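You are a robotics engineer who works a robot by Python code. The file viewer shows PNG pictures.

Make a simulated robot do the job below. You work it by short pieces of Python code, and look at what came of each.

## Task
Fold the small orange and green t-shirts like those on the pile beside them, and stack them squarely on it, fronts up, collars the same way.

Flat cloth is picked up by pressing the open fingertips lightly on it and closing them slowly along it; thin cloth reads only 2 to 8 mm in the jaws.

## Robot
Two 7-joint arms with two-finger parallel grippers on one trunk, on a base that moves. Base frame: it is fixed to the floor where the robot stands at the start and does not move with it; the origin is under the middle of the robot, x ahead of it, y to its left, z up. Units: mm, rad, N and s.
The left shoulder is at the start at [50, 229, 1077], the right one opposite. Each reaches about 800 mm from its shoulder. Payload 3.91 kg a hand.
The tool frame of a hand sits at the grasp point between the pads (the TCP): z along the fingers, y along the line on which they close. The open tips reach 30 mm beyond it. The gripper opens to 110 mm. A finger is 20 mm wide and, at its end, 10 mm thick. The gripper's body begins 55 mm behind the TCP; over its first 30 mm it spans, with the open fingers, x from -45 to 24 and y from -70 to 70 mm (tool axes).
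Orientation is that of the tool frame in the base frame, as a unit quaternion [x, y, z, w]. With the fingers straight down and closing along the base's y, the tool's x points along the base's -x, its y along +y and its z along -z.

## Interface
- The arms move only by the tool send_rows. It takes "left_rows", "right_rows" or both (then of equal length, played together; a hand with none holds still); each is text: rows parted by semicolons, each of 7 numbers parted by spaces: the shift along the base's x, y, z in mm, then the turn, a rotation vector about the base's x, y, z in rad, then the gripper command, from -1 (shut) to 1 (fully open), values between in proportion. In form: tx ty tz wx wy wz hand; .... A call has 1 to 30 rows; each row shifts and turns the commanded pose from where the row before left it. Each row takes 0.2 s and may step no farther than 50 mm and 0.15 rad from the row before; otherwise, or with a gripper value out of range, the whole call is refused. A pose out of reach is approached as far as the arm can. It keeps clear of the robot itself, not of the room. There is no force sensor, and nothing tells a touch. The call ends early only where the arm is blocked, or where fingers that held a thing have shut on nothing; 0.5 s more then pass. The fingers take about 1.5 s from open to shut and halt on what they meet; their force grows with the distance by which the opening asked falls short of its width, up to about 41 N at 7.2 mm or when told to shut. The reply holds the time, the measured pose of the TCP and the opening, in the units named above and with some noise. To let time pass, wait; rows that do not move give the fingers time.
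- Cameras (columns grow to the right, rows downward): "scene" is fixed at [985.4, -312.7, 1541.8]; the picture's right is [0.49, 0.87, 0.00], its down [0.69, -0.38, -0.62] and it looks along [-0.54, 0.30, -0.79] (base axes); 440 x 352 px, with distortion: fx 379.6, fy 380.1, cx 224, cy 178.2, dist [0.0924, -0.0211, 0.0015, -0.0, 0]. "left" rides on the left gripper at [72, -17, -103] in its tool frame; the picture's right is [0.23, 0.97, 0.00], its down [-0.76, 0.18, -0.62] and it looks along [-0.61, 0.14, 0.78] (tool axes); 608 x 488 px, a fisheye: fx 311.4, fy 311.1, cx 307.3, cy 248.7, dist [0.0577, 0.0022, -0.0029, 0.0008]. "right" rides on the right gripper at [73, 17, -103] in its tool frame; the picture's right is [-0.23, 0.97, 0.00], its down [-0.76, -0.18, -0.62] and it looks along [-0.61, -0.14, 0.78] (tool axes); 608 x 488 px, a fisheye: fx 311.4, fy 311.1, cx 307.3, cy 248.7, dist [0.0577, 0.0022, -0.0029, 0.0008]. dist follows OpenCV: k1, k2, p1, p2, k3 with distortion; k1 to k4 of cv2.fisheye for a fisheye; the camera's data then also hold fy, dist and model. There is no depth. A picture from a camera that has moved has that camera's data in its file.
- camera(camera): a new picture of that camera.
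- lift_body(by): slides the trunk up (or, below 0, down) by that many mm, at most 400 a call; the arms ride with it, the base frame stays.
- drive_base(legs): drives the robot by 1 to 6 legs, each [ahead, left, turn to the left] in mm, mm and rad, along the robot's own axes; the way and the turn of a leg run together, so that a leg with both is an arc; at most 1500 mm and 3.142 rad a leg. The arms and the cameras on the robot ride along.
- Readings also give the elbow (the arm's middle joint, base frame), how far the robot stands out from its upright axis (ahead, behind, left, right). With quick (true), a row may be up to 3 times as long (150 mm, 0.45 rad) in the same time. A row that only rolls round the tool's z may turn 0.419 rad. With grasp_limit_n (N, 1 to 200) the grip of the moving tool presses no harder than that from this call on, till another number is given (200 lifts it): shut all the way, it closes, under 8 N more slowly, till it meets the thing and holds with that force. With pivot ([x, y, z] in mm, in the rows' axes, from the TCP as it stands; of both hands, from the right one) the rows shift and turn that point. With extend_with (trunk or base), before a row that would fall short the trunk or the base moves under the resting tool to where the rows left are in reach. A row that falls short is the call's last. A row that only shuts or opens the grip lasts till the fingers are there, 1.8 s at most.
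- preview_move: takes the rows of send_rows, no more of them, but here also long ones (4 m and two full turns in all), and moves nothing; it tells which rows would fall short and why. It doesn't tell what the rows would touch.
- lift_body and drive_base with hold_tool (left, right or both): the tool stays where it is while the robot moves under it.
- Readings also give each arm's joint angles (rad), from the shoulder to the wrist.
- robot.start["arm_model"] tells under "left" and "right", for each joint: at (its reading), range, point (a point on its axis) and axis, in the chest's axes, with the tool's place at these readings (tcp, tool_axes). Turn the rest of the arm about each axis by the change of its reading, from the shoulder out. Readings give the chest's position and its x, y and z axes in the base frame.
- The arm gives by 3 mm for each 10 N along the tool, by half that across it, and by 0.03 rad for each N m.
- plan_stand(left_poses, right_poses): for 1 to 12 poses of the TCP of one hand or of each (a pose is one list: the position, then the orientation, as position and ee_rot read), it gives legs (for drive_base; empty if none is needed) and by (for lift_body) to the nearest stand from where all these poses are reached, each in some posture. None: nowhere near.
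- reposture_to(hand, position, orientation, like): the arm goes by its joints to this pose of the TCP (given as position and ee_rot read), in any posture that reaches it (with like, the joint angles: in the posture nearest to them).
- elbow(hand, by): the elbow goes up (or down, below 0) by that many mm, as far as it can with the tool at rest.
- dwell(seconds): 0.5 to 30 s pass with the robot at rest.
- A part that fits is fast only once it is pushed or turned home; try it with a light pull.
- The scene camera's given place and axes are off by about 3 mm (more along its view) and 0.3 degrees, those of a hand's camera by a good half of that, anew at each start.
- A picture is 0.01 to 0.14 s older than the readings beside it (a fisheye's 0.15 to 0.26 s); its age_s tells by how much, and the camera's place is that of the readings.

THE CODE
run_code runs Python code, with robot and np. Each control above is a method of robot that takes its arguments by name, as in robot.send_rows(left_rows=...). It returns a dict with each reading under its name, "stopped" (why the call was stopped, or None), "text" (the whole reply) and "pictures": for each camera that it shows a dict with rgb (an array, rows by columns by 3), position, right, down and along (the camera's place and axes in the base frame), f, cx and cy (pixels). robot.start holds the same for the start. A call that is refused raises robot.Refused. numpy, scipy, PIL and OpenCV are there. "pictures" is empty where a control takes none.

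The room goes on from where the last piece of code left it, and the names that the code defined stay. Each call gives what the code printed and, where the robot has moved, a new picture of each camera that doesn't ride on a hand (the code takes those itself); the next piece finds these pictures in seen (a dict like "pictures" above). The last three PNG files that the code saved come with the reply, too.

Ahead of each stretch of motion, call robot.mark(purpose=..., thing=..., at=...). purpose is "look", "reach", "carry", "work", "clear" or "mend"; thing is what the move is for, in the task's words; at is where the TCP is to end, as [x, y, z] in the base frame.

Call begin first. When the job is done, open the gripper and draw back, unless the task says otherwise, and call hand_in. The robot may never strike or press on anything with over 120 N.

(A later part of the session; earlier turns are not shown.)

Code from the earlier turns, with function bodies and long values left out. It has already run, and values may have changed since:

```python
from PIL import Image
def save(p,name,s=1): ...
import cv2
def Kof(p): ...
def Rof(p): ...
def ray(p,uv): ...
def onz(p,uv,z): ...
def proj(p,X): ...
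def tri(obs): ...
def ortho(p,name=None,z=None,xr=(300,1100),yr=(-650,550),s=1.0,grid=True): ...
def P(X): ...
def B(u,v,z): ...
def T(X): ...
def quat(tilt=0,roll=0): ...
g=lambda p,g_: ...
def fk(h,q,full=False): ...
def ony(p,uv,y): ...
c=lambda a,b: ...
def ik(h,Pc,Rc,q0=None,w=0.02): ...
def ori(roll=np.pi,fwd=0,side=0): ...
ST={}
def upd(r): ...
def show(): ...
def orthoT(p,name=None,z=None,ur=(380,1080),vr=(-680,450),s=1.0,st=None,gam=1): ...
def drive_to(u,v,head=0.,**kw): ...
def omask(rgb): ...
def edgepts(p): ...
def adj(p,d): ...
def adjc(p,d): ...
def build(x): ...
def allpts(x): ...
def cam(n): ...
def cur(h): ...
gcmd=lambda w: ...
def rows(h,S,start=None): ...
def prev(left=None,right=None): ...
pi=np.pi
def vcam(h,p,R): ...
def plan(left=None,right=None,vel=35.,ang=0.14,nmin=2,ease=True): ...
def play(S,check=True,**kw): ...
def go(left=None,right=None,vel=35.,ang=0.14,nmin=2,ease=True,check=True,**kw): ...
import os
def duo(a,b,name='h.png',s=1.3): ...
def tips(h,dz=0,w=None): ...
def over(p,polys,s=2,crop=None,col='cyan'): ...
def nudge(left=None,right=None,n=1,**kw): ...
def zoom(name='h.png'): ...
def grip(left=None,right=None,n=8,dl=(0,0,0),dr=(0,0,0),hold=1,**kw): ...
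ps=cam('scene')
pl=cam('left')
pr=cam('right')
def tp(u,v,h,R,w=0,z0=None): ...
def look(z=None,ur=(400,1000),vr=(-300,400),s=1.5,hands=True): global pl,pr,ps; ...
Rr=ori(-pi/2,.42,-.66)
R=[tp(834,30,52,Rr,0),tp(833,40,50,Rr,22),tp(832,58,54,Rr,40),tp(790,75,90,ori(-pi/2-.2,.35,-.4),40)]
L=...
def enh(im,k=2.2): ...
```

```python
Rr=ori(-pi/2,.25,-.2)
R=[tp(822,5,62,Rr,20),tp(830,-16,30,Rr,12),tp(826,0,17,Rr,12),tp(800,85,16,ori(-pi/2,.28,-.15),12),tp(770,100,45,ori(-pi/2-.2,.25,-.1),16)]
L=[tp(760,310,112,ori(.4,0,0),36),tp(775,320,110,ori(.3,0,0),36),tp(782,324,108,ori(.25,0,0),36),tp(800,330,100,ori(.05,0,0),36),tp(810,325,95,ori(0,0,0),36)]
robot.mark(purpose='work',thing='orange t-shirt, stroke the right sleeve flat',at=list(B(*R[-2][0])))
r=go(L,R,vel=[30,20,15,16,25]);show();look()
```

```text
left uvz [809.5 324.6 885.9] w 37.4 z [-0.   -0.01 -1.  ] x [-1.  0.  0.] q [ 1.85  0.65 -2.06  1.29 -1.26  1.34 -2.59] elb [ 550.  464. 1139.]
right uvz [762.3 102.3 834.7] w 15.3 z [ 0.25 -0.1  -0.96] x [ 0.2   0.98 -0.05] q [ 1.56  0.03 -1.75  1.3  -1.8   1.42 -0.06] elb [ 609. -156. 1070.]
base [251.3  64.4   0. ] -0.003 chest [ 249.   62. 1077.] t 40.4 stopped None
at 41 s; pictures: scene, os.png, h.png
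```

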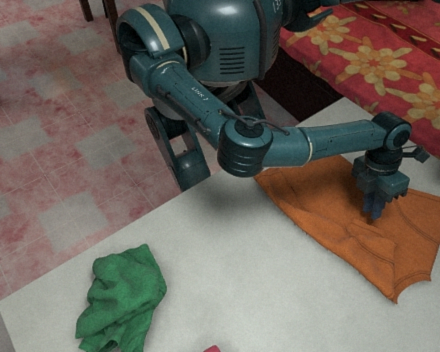

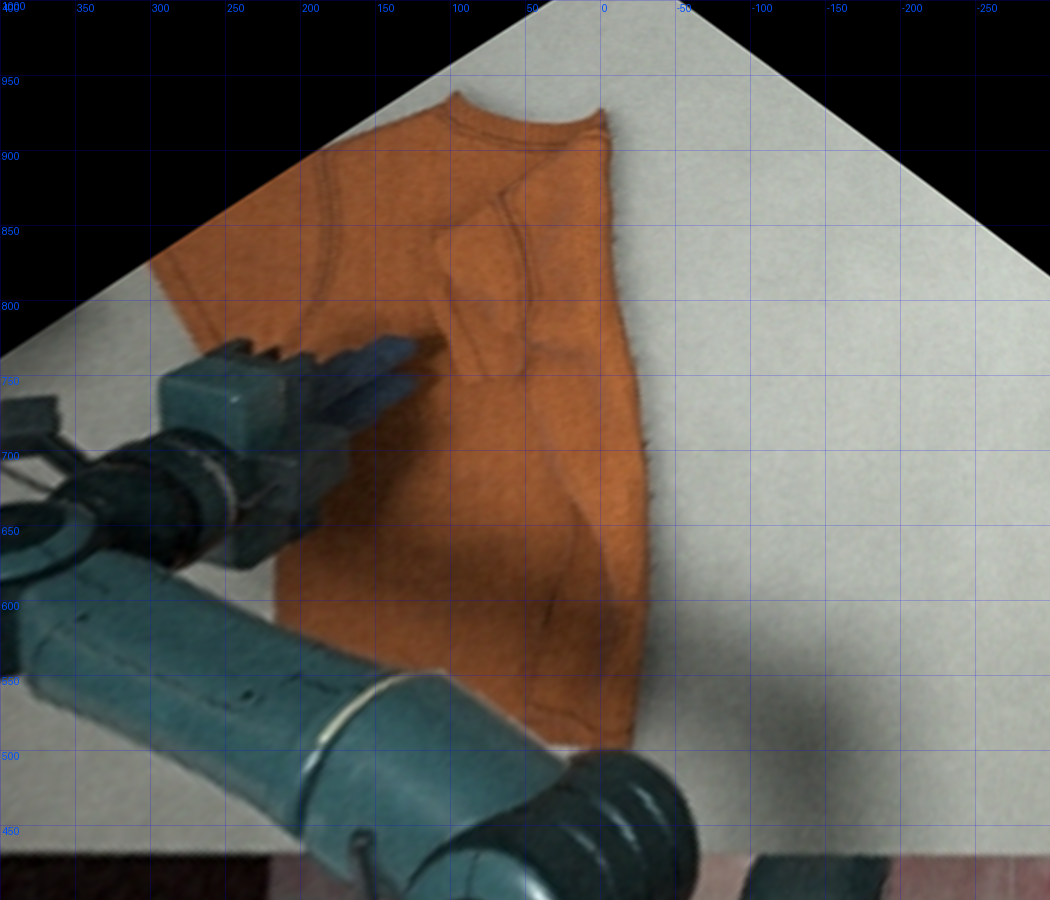

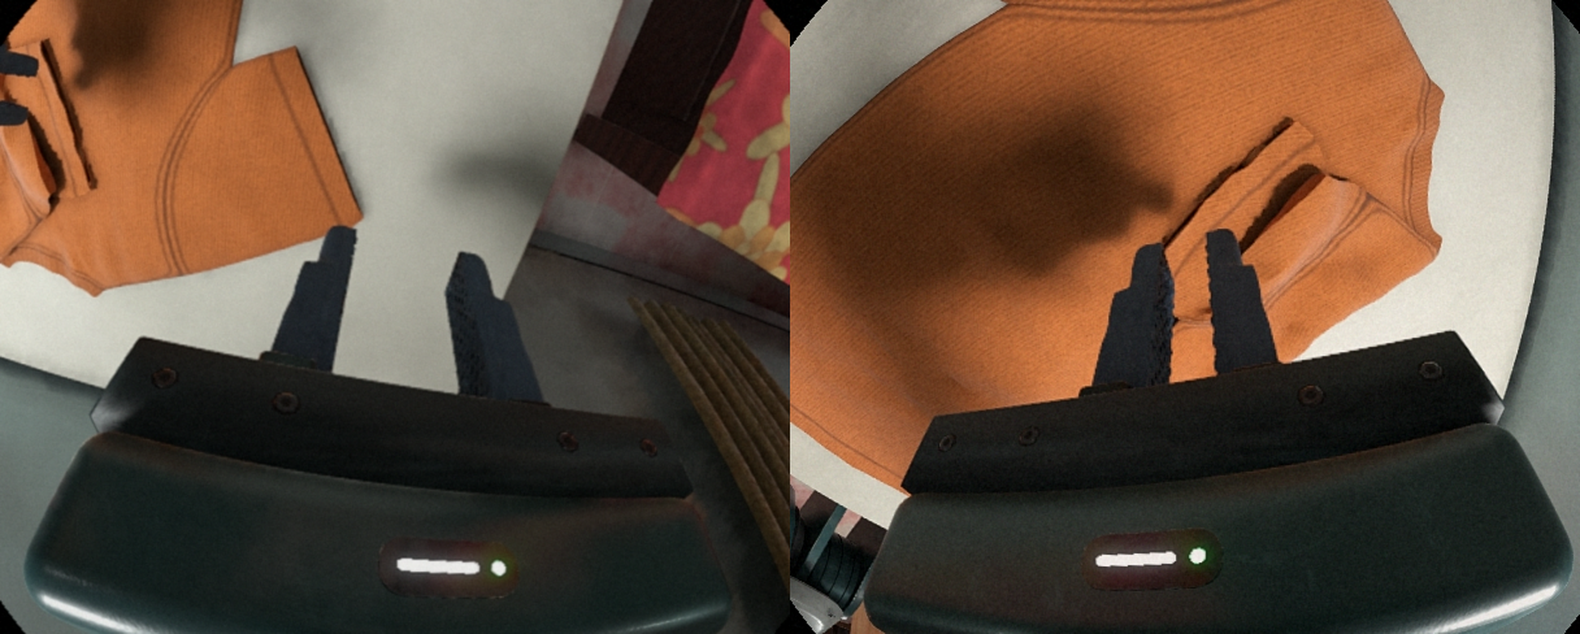

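```python
def multi(ps_,z,ur,vr,s,name='v.png',k=1.8,st=None,vert=False):
    o=[]
    for p in ps_:
        orthoT(p,'_t.png',z=z,ur=ur,vr=vr,s=s,st=st);o.append(enh(np.array(Image.open('_t.png')),k) if k else np.array(Image.open('_t.png')))
    os.remove('_t.png');Image.fromarray((np.vstack if vert else np.hstack)(o)).save(name)
multi([pl,pr,ps],768,(700,950),(-30,170),2.8)
Image.fromarray(enh(np.hstack([over(pl,[],4,(0,0,160,240)),over(pr,[],4,(270,30,520,270))]),1.6)).save('h.png')
```

```text
at 41 s; pictures: v.png, h.png
```

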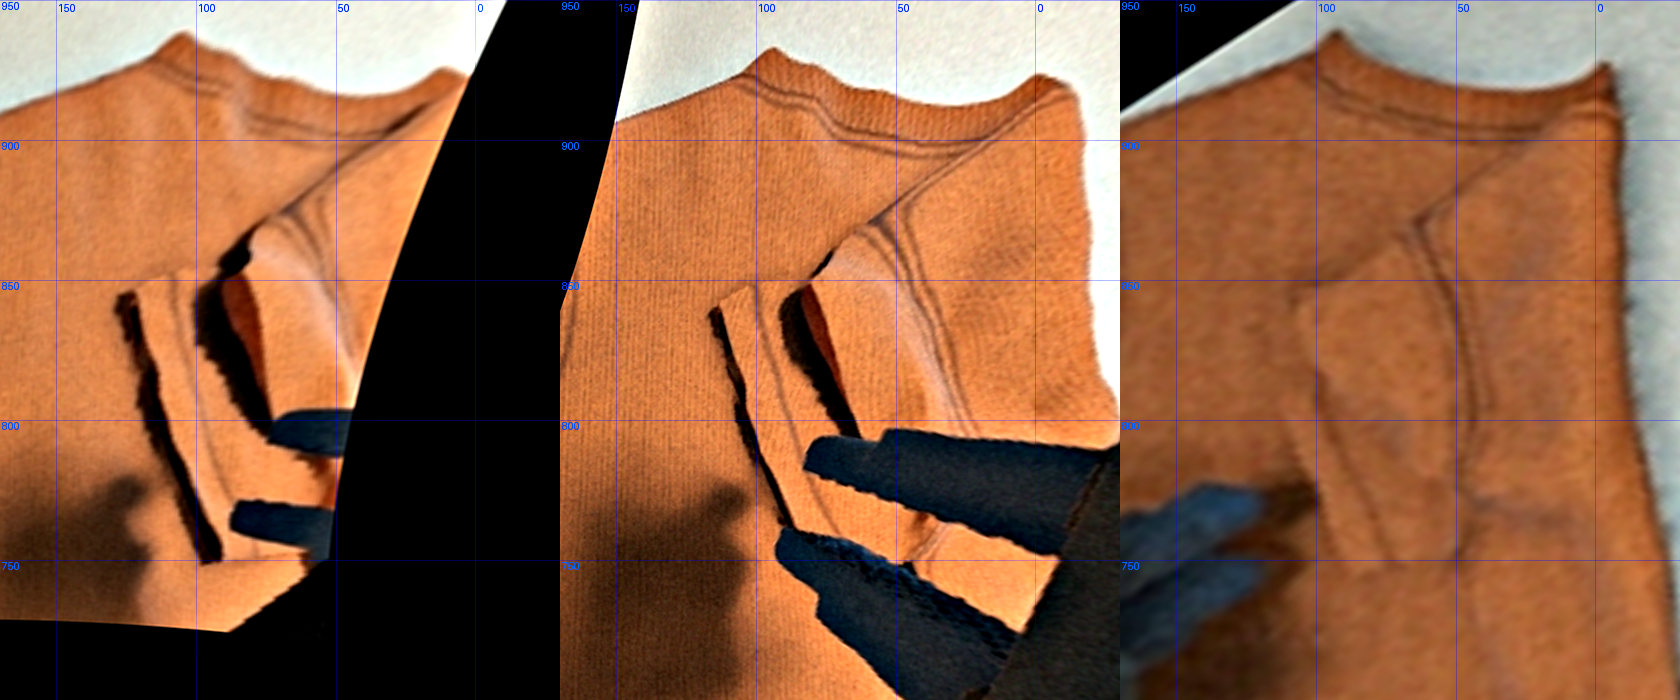

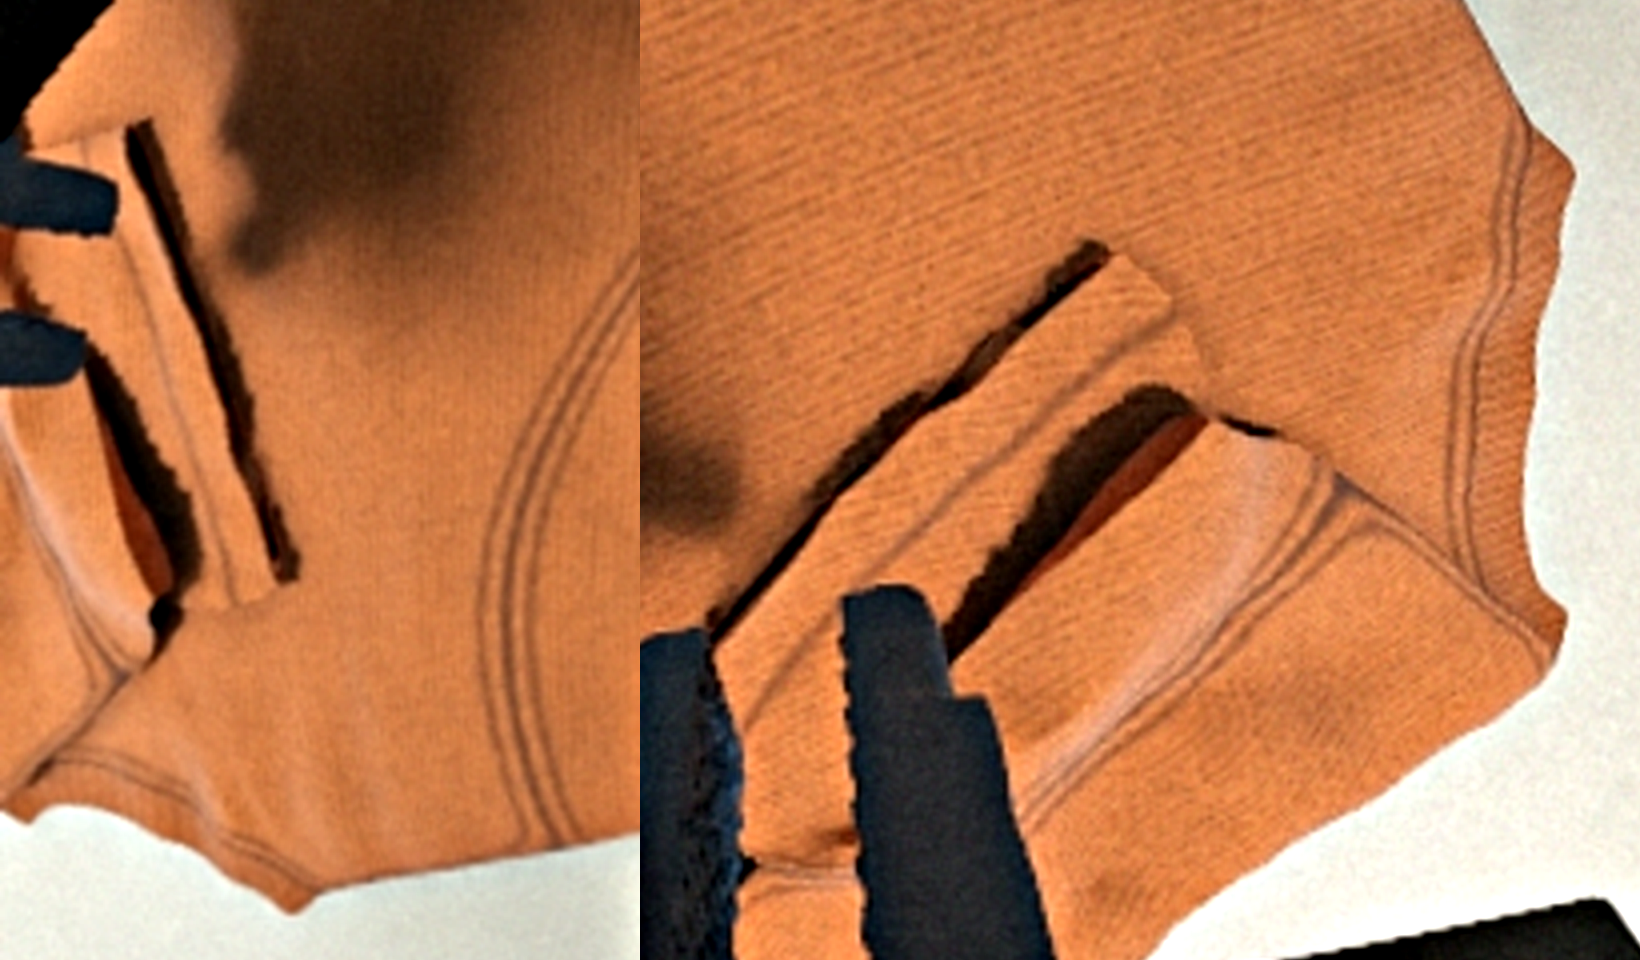

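```python
R=[tp(680,40,80,ori(-2.0,.15,0),26),tp(600,-30,85,ori(-2.5,.05,0),32),tp(560,-60,80,ori(-2.9,0,0),34)]
L=[tp(818,290,95,ori(0,.05,0),34),tp(828,200,75,ori(0,.1,-.05),30),tp(833,111,32,ori(0,.12,-.1),26)]
robot.mark(purpose='mend',thing='orange t-shirt, right sleeve and crease',at=list(B(*L[-1][0])))
r=go(L,R,vel=32);show()
pl=cam('left');p_,R_=cur('left')
Image.fromarray(enh(over(pl,tips('left')+tips('left',-24),5,(190,60,450,270)),1.5)).save('h.png')
multi([pl],768,(760,900),(30,170),5,st=20)
```

```text
left uvz [829.4 113.8 822.5] w 25.4 z [ 0.12 -0.09 -0.99] x [-0.99 -0.01 -0.12] q [ 1.68  0.21 -2.01  1.14 -1.33  1.09 -2.26] elb [ 606.  337. 1101.]
right uvz [559.8 -59.8 871.2] w 34.3 z [-0.  0. -1.] x [ 0.97  0.24 -0.  ] q [ 1.58  0.73 -1.64  2.31 -1.61  1.52  1.34] elb [ 542. -360. 1077.]
base [251.3  64.4   0. ] -0.003 chest [ 249.   62. 1076.] t 43.5 stopped None
at 44 s; pictures: scene, h.png, v.png
```

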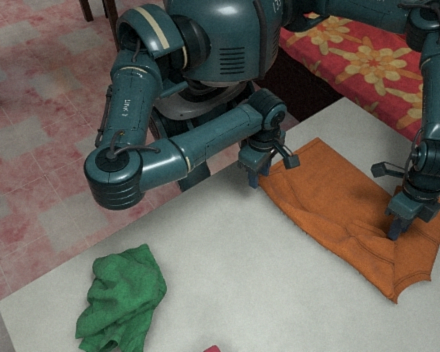

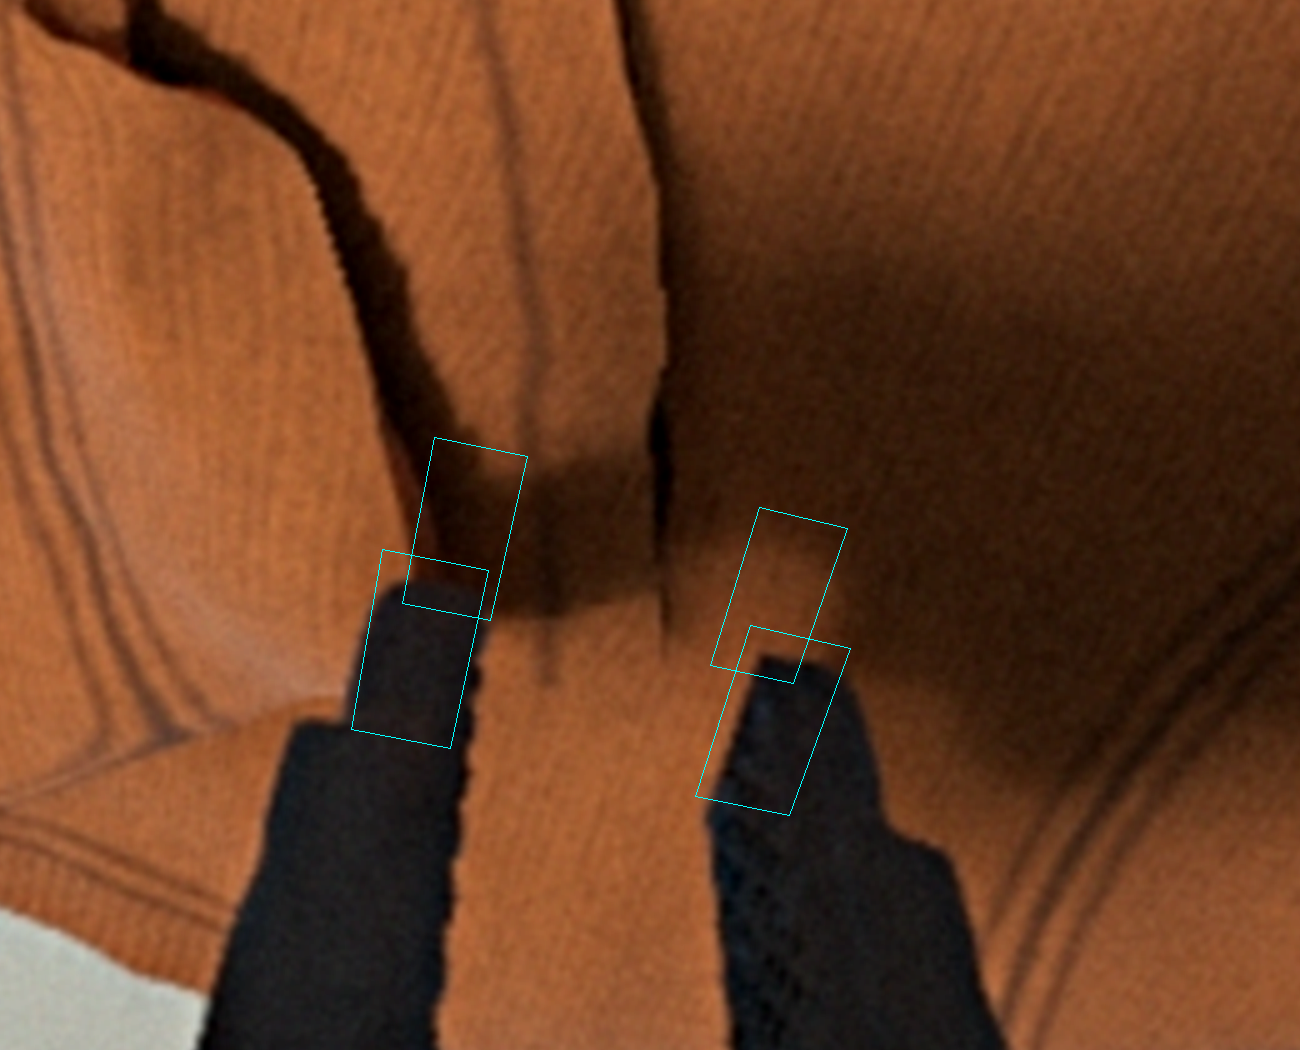

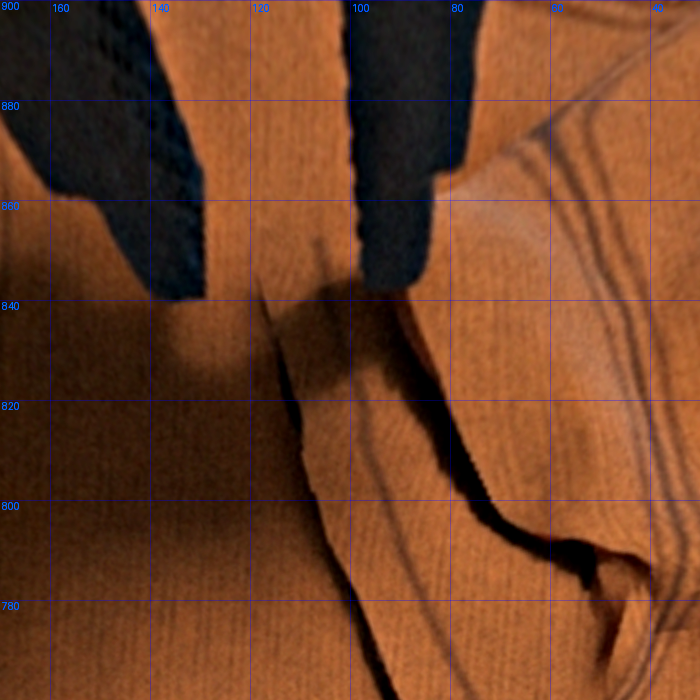

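```python
def touch(hs,step=2.5,maxn=5):
    "lower in small steps until the reading stops following; returns the press depth of each hand"
    lag={h:0. for h in hs}
    for k in range(maxn):
        act=[h for h in hs if lag[h]<1.2]
        if not act: break
        zb={h:ST[h+'_position'][2] for h in act}
        nudge(**{h:(0,0,-step) for h in act})
        for h in act: lag[h]=max(0,lag[h]+step-(zb[h]-ST[h+'_position'][2]))
        print({h:(ST[h+'_position'][2],round(lag[h],1)) for h in hs})
    return lag
nudge(left=(3,-1,-25),n=3);print(ST['left_position'])
lag=touch(['left'],2)
pl=cam('left');Image.fromarray(enh(over(pl,[],5,(190,60,450,270)),1.5)).save('h.png')
```

```text
[807.4, 233.0, 797.1]
{'left': (795.7, 0.6)}
{'left': (794.3, 1.2)}
{'left': (794.0, 2.9)}
at 46 s; pictures: scene, h.png
```

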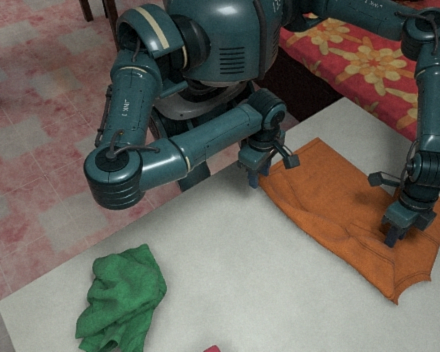

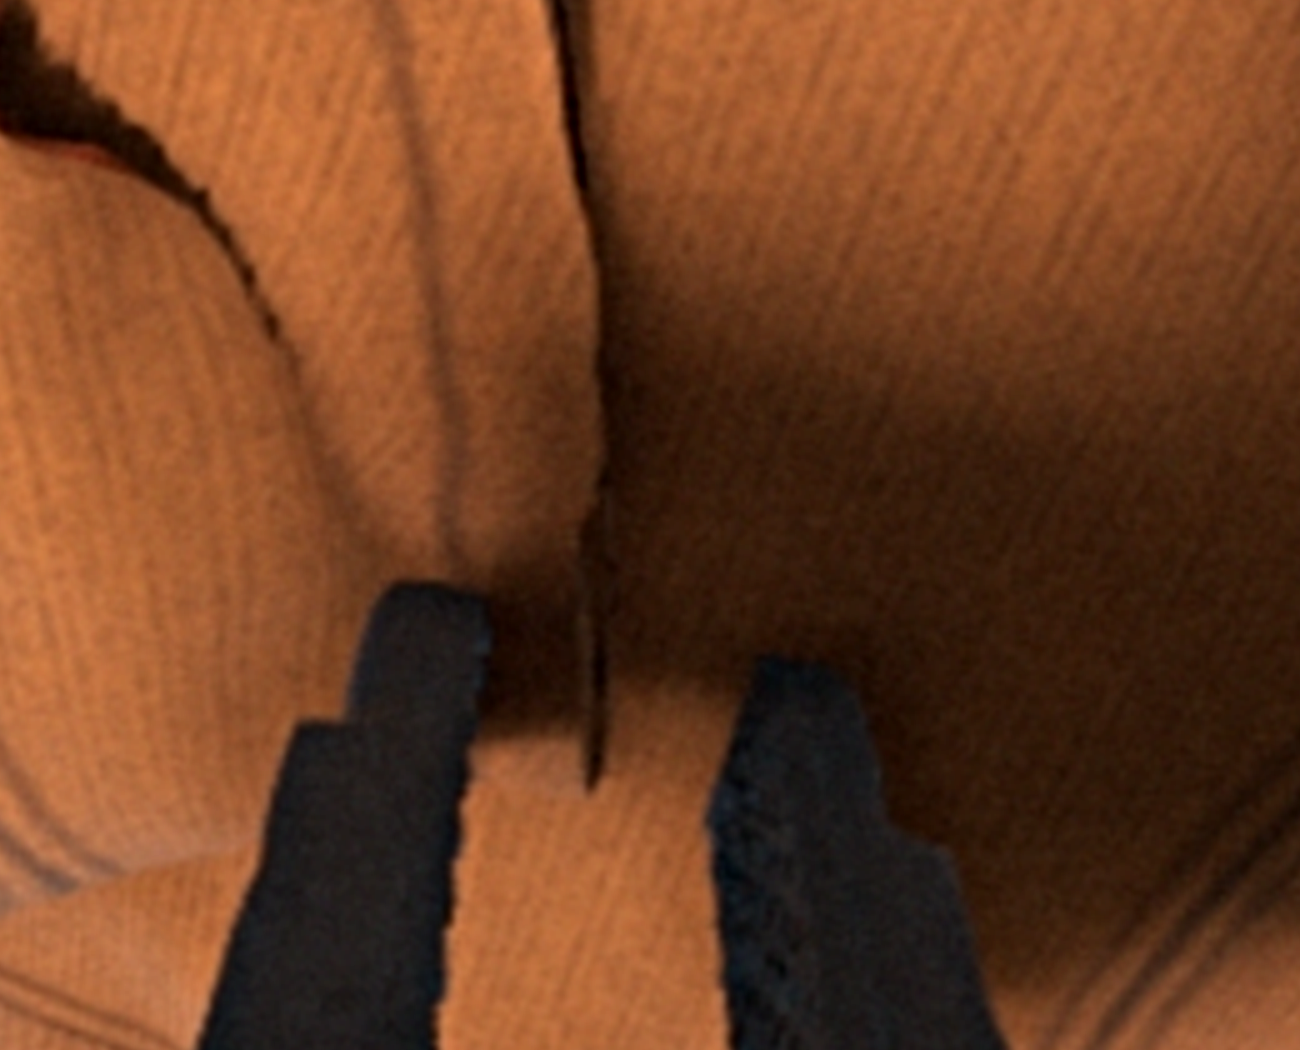

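```python
nudge(left=(0,0,4.5));print(ST['left_position'])
if ST['left_position'][2]<796: nudge(left=(0,0,1.5));print(ST['left_position'])
r=grip(left=0,n=6,dl=(0,-9,0));show()
pl=cam('left');Image.fromarray(enh(over(pl,[],5,(190,60,450,270)),1.5)).save('h.png')
```

```text
[807.3, 232.8, 796.0]
left uvz [833.  104.8 797.5] w 2.0 z [ 0.12 -0.09 -0.99] x [-0.99 -0.01 -0.12] q [ 1.63  0.16 -2.04  1.08 -1.32  1.05 -2.28] elb [ 609.  322. 1087.]
right uvz [559.6 -60.  871.1] w 34.3 z [-0.  0. -1.] x [ 0.97  0.24 -0.  ] q [ 1.58  0.73 -1.64  2.31 -1.61  1.52  1.34] elb [ 543. -360. 1077.]
base [251.3  64.4   0. ] -0.003 chest [ 249.   62. 1077.] t 48.2 stopped None
at 48 s; pictures: scene, h.png
```

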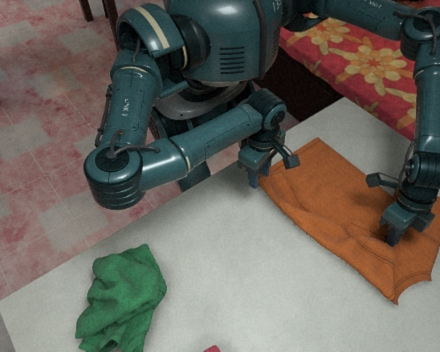

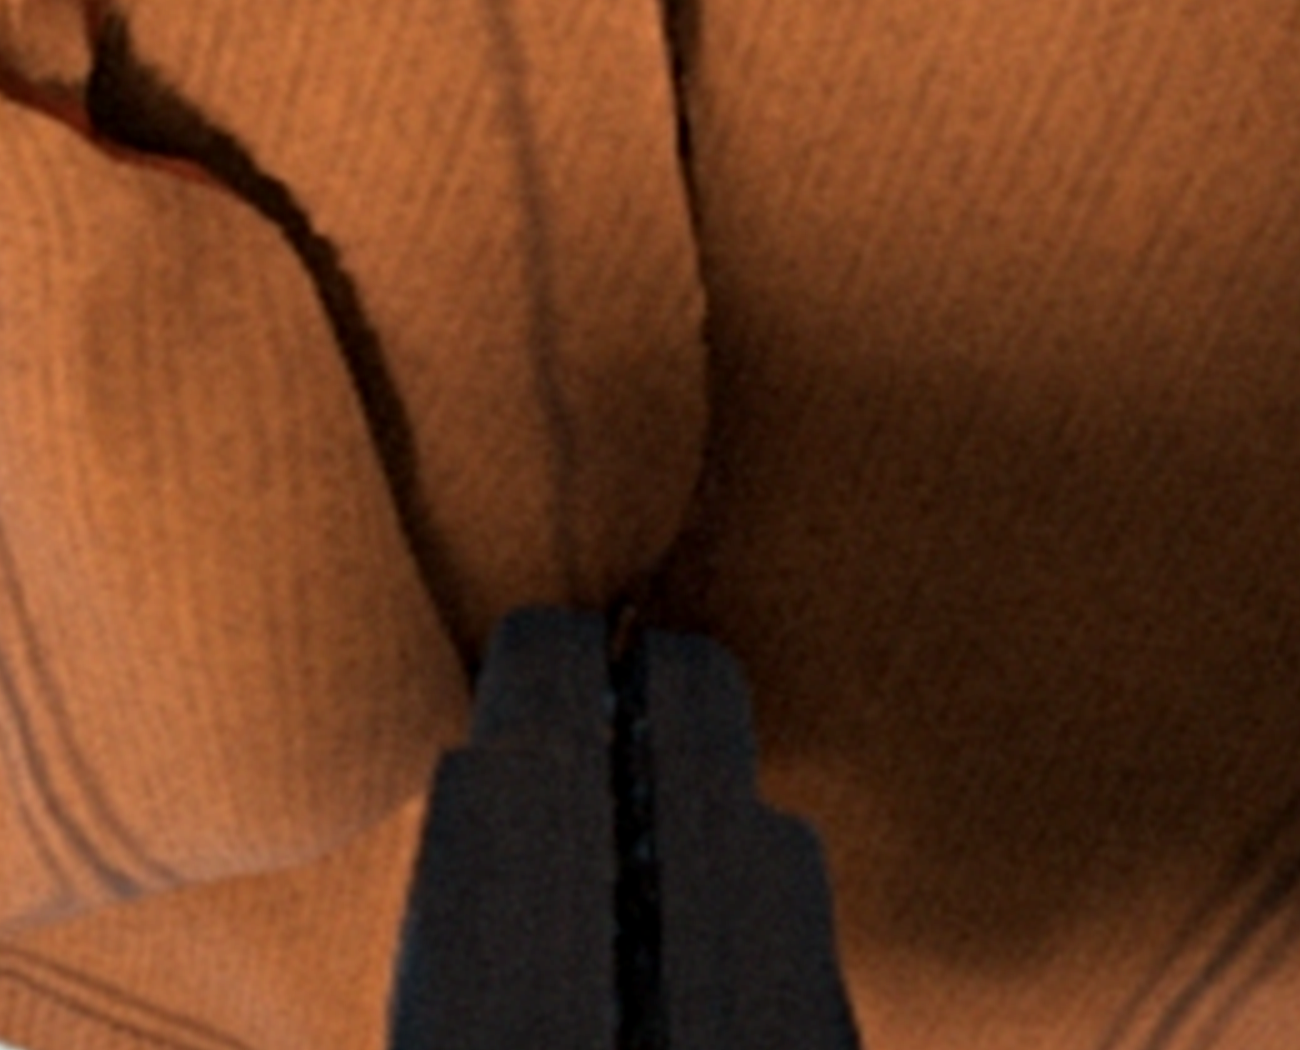

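```python
L=[tp(832,95,45,ori(0,.15,-.2)),tp(826,45,110,ori(0,.25,-.35))]
r=go(L,vel=22);show();look()
```

```text
left uvz [817.9  54.2 897.2] w 2.0 z [ 0.24 -0.34 -0.91] x [-0.97 -0.04 -0.24] q [ 1.78  0.27 -1.91  1.34 -1.34  0.92 -2.12] elb [ 599.  356. 1132.]
right uvz [559.8 -60.  871.1] w 34.3 z [-0.  0. -1.] x [ 0.97  0.24 -0.  ] q [ 1.58  0.73 -1.64  2.31 -1.61  1.52  1.34] elb [ 543. -360. 1077.]
base [251.3  64.4   0. ] -0.003 chest [ 249.   62. 1077.] t 50.0 stopped None
at 50 s; pictures: scene, os.png, h.png
```

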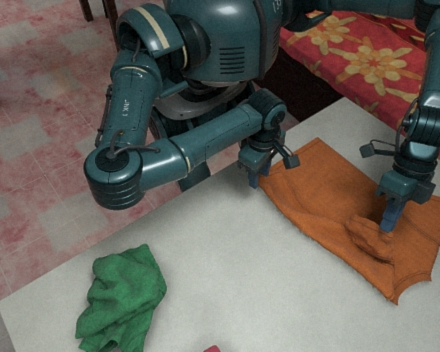

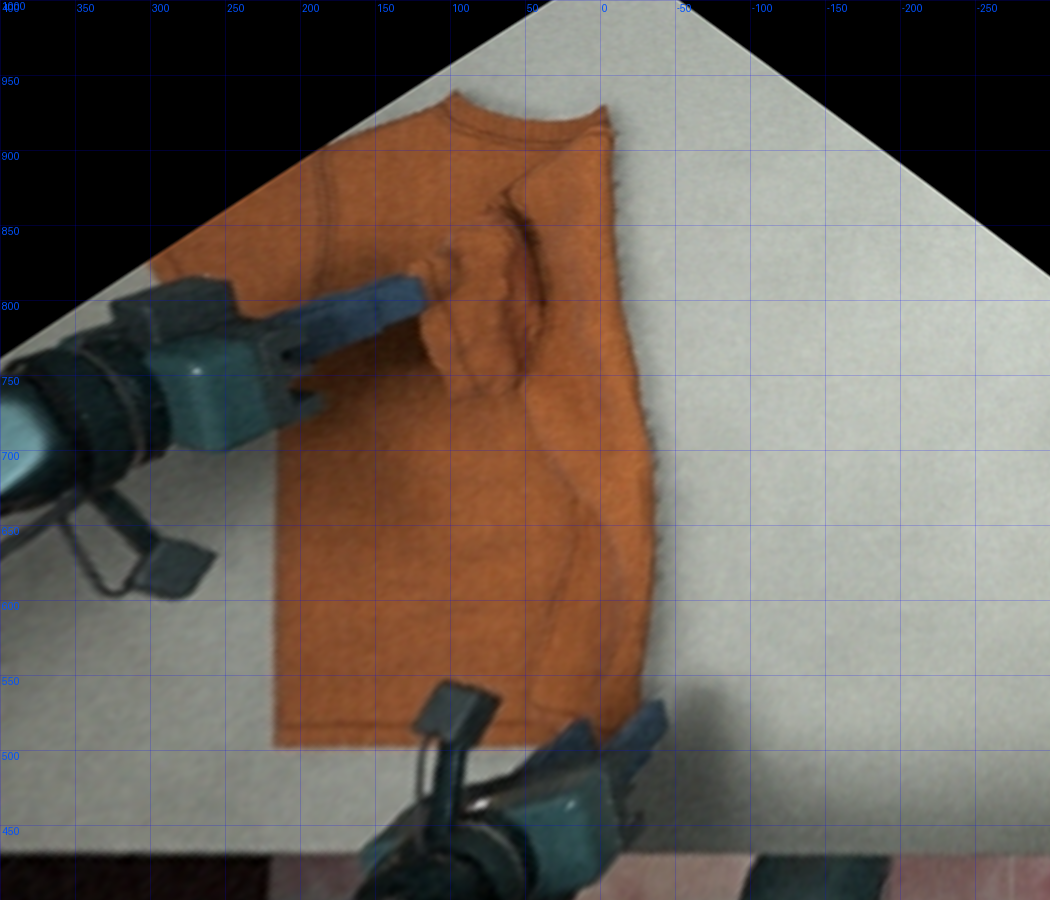

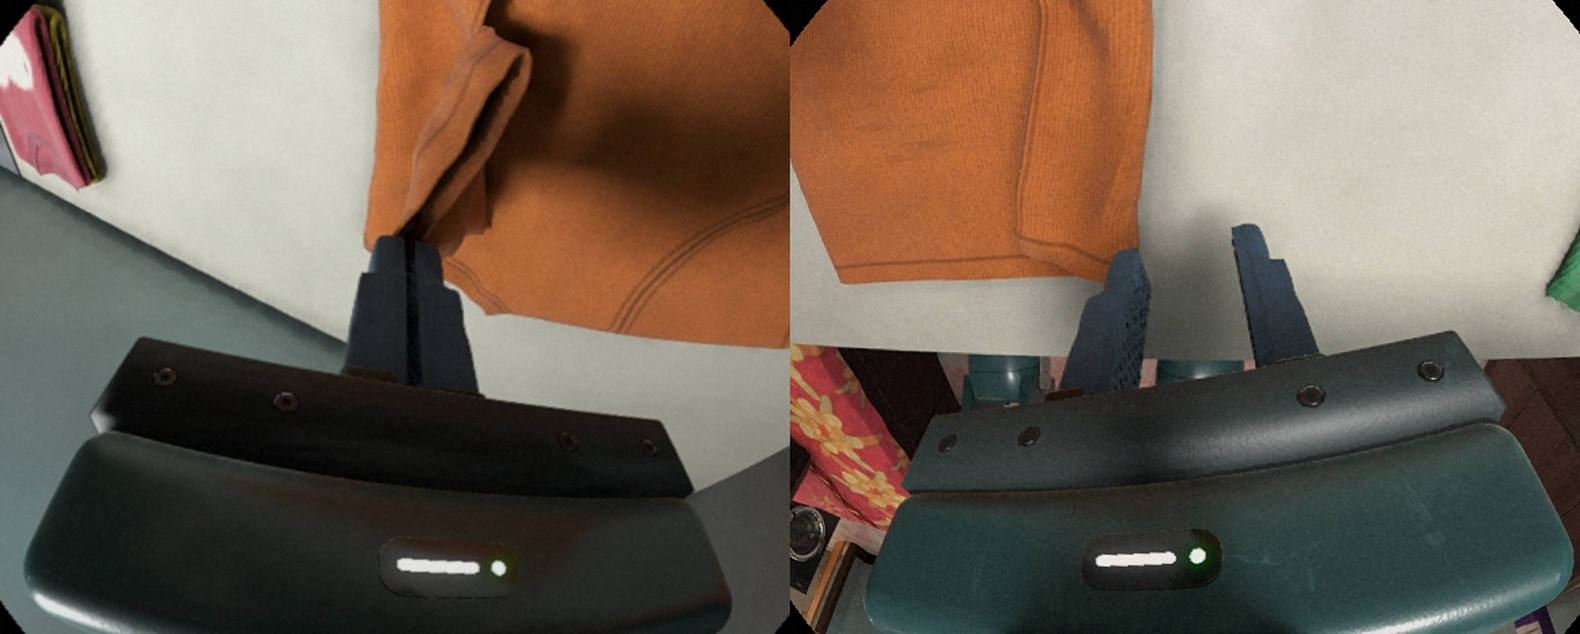

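```python
L=[tp(825,-40,150,ori(0,.3,-.55)),tp(824,-115,152,ori(0,.4,-.72)),tp(824,-158,128,ori(0,.42,-.85))]
r=go(L,vel=25);show();look()
```

```text
left uvz [ 813.4 -136.6  906.7] w 2.0 z [ 0.36 -0.73 -0.58] x [-0.92 -0.16 -0.36] q [ 1.6  -0.03 -1.84  1.15 -1.52  0.39 -1.93] elb [ 609.  262. 1082.]
right uvz [559.8 -59.9 871.1] w 34.3 z [-0.  0. -1.] x [ 0.97  0.24 -0.  ] q [ 1.58  0.73 -1.64  2.31 -1.61  1.52  1.34] elb [ 543. -360. 1077.]
base [251.3  64.4   0. ] -0.003 chest [ 249.   62. 1077.] t 52.6 stopped None
at 53 s; pictures: scene, os.png, h.png
```

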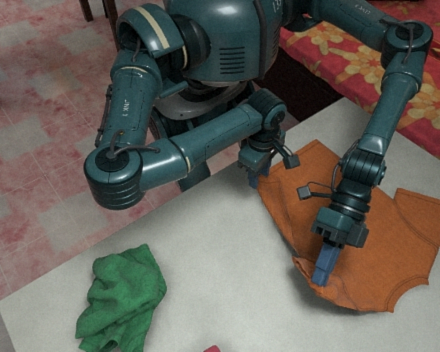

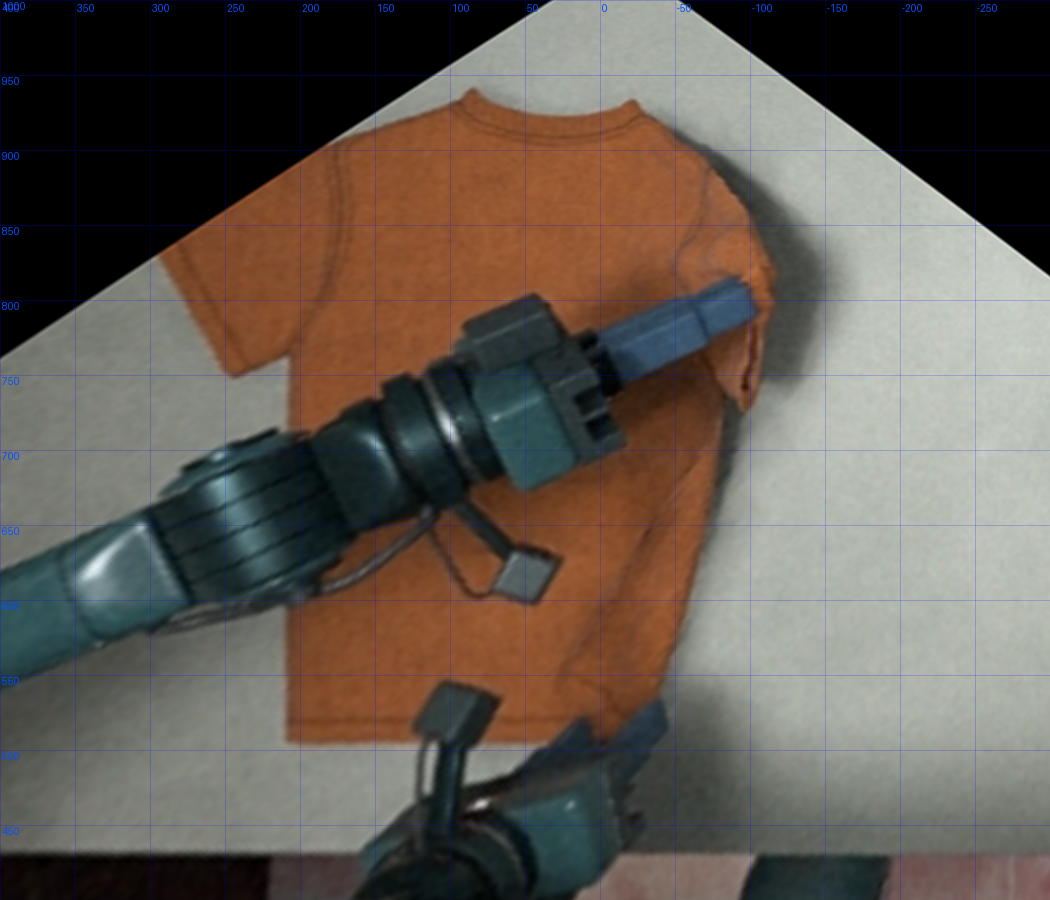

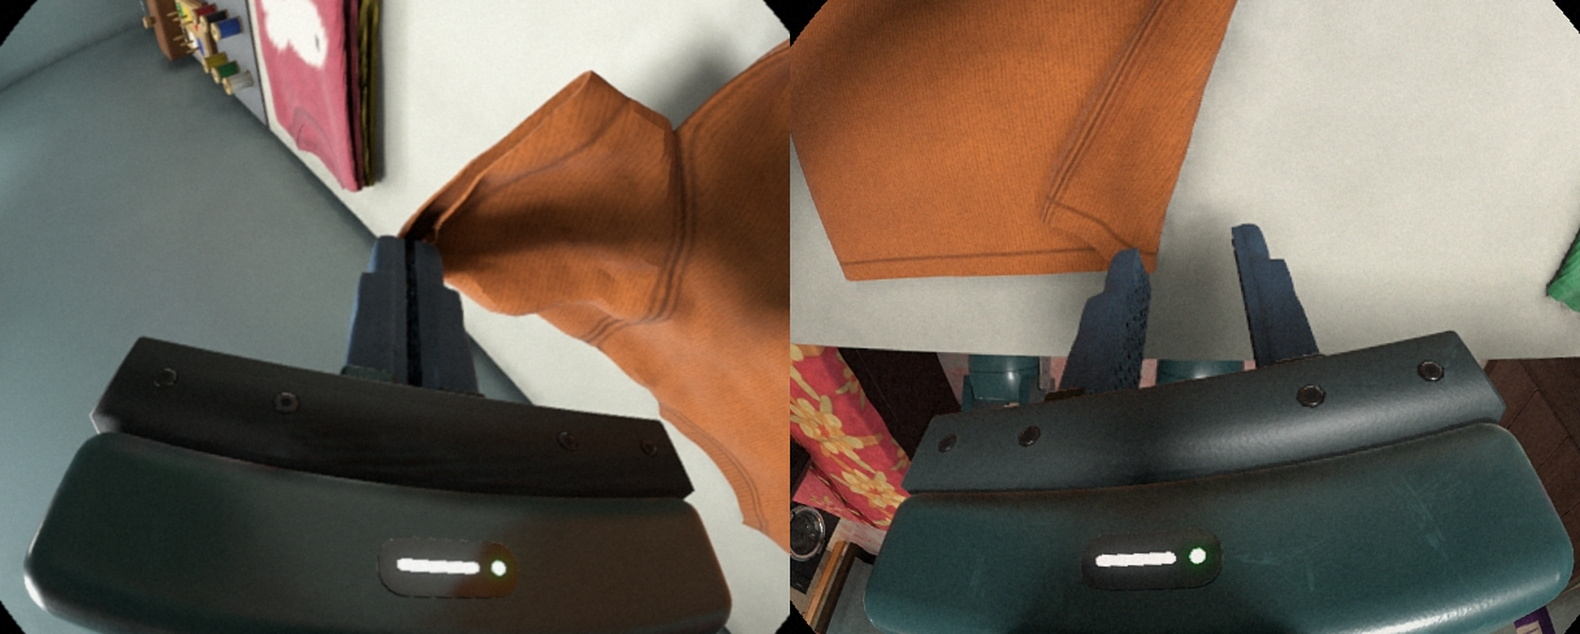

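```python
L=[tp(827,-105,135,ori(0,.38,-.72)),tp(828,-45,143,ori(0,.3,-.6)),tp(828,20,125,ori(0,.25,-.6)),tp(828,68,85,ori(0,.2,-.65))]
r=go(L,vel=22);show();look()
```

```text
left uvz [822.3  87.  868.2] w 2.0 z [ 0.19 -0.6  -0.77] x [-0.98 -0.07 -0.18] q [ 1.57  0.48 -1.76  1.37 -1.18  0.76 -2.43] elb [ 584.  417. 1072.]
right uvz [559.8 -59.9 871. ] w 34.3 z [-0.  0. -1.] x [ 0.97  0.24 -0.  ] q [ 1.57  0.73 -1.64  2.31 -1.61  1.52  1.34] elb [ 543. -360. 1077.]
base [251.3  64.4   0. ] -0.003 chest [ 249.   62. 1078.] t 55.7 stopped None
at 56 s; pictures: scene, os.png, h.png
```

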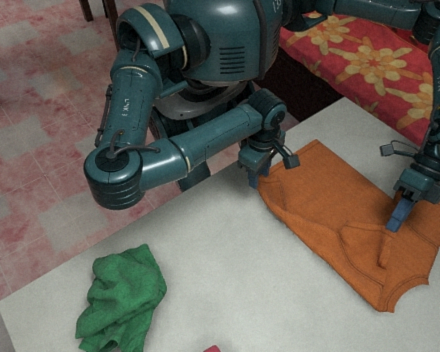

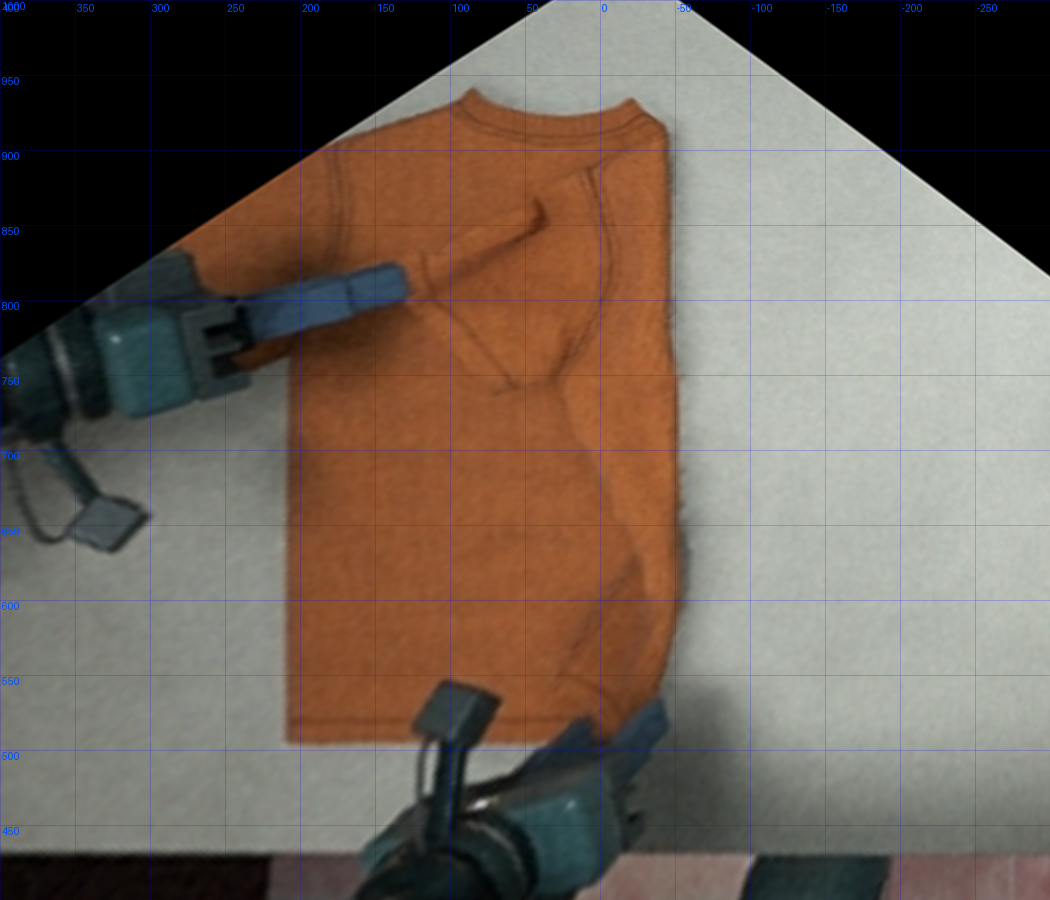

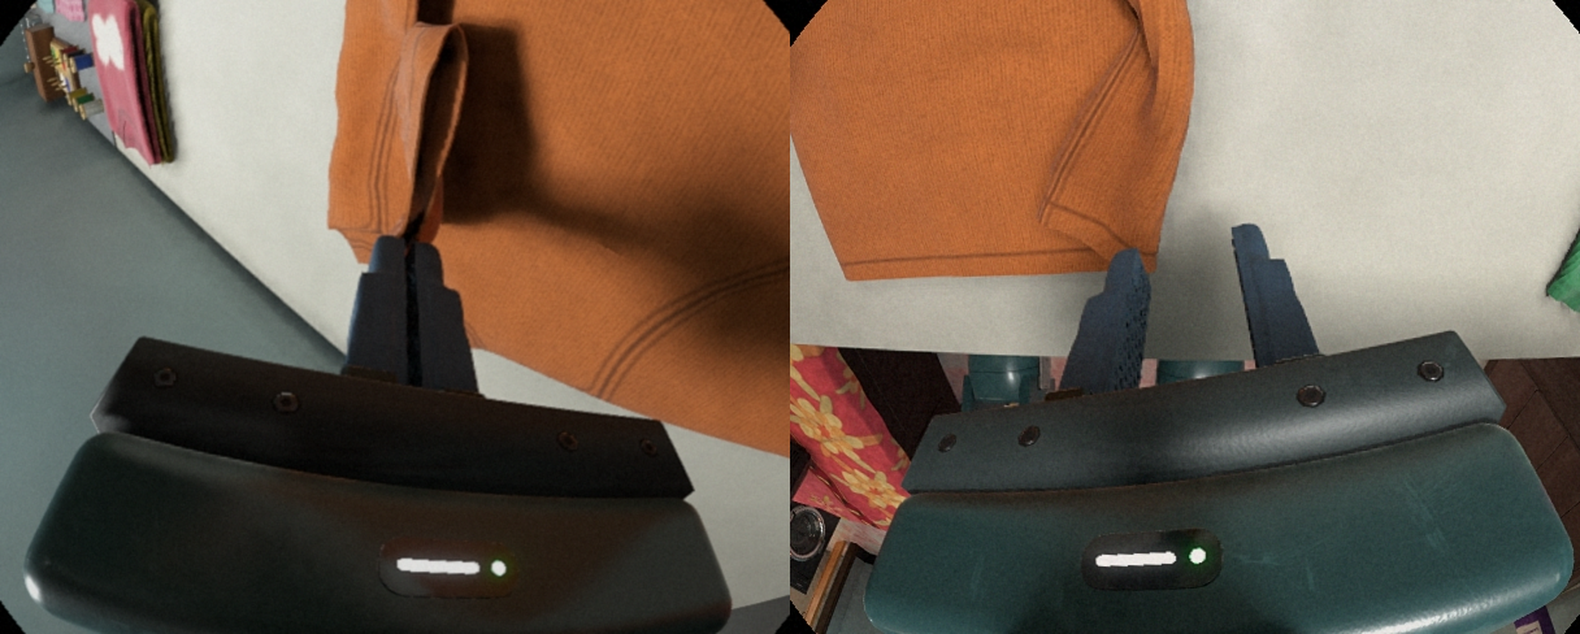

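```python
Rl=ori(0,.15,-.7)
L=[tp(828,97,48,Rl),tp(828,108,22,Rl),tp(828,111,22,Rl,16),tp(828,135,36,Rl,24),tp(828,200,75,ori(0,.1,-.4),30)]
Rr=ori(-pi+.001,0,-.1)
R=[tp(560,-30,72,ori(-3.0,0,-.03),32),tp(560,-10,62,ori(-3.08,0,-.06),30),tp(559,0,56,ori(-3.1,0,-.08),28),tp(558,12,46,Rr,28),tp(557,24,36,Rr,28)]
r=go(L,R,vel=[20,14,8,16,30]);show();look()
Image.fromarray(enh(over(pr,tips('right')+tips('right',-28),4,(130,0,450,270)),1.5)).save('r.png')
```

```text
left uvz [825.2 211.6 864.5] w 28.6 z [ 0.1  -0.38 -0.92] x [-1.   -0.02 -0.1 ] q [ 1.65  0.62 -1.83  1.31 -1.18  1.07 -2.57] elb [ 564.  454. 1093.]
right uvz [556.9  26.8 827.2] w 28.3 z [ 0.  -0.1 -1. ] x [ 1.   -0.    0.01] q [ 1.5   0.33 -1.72  2.1  -1.7   1.55  1.78] elb [ 597. -250. 1055.]
base [251.3  64.4   0. ] -0.003 chest [ 249.   62. 1078.] t 58.8 stopped None
at 59 s; pictures: scene, os.png, h.png, r.png
```

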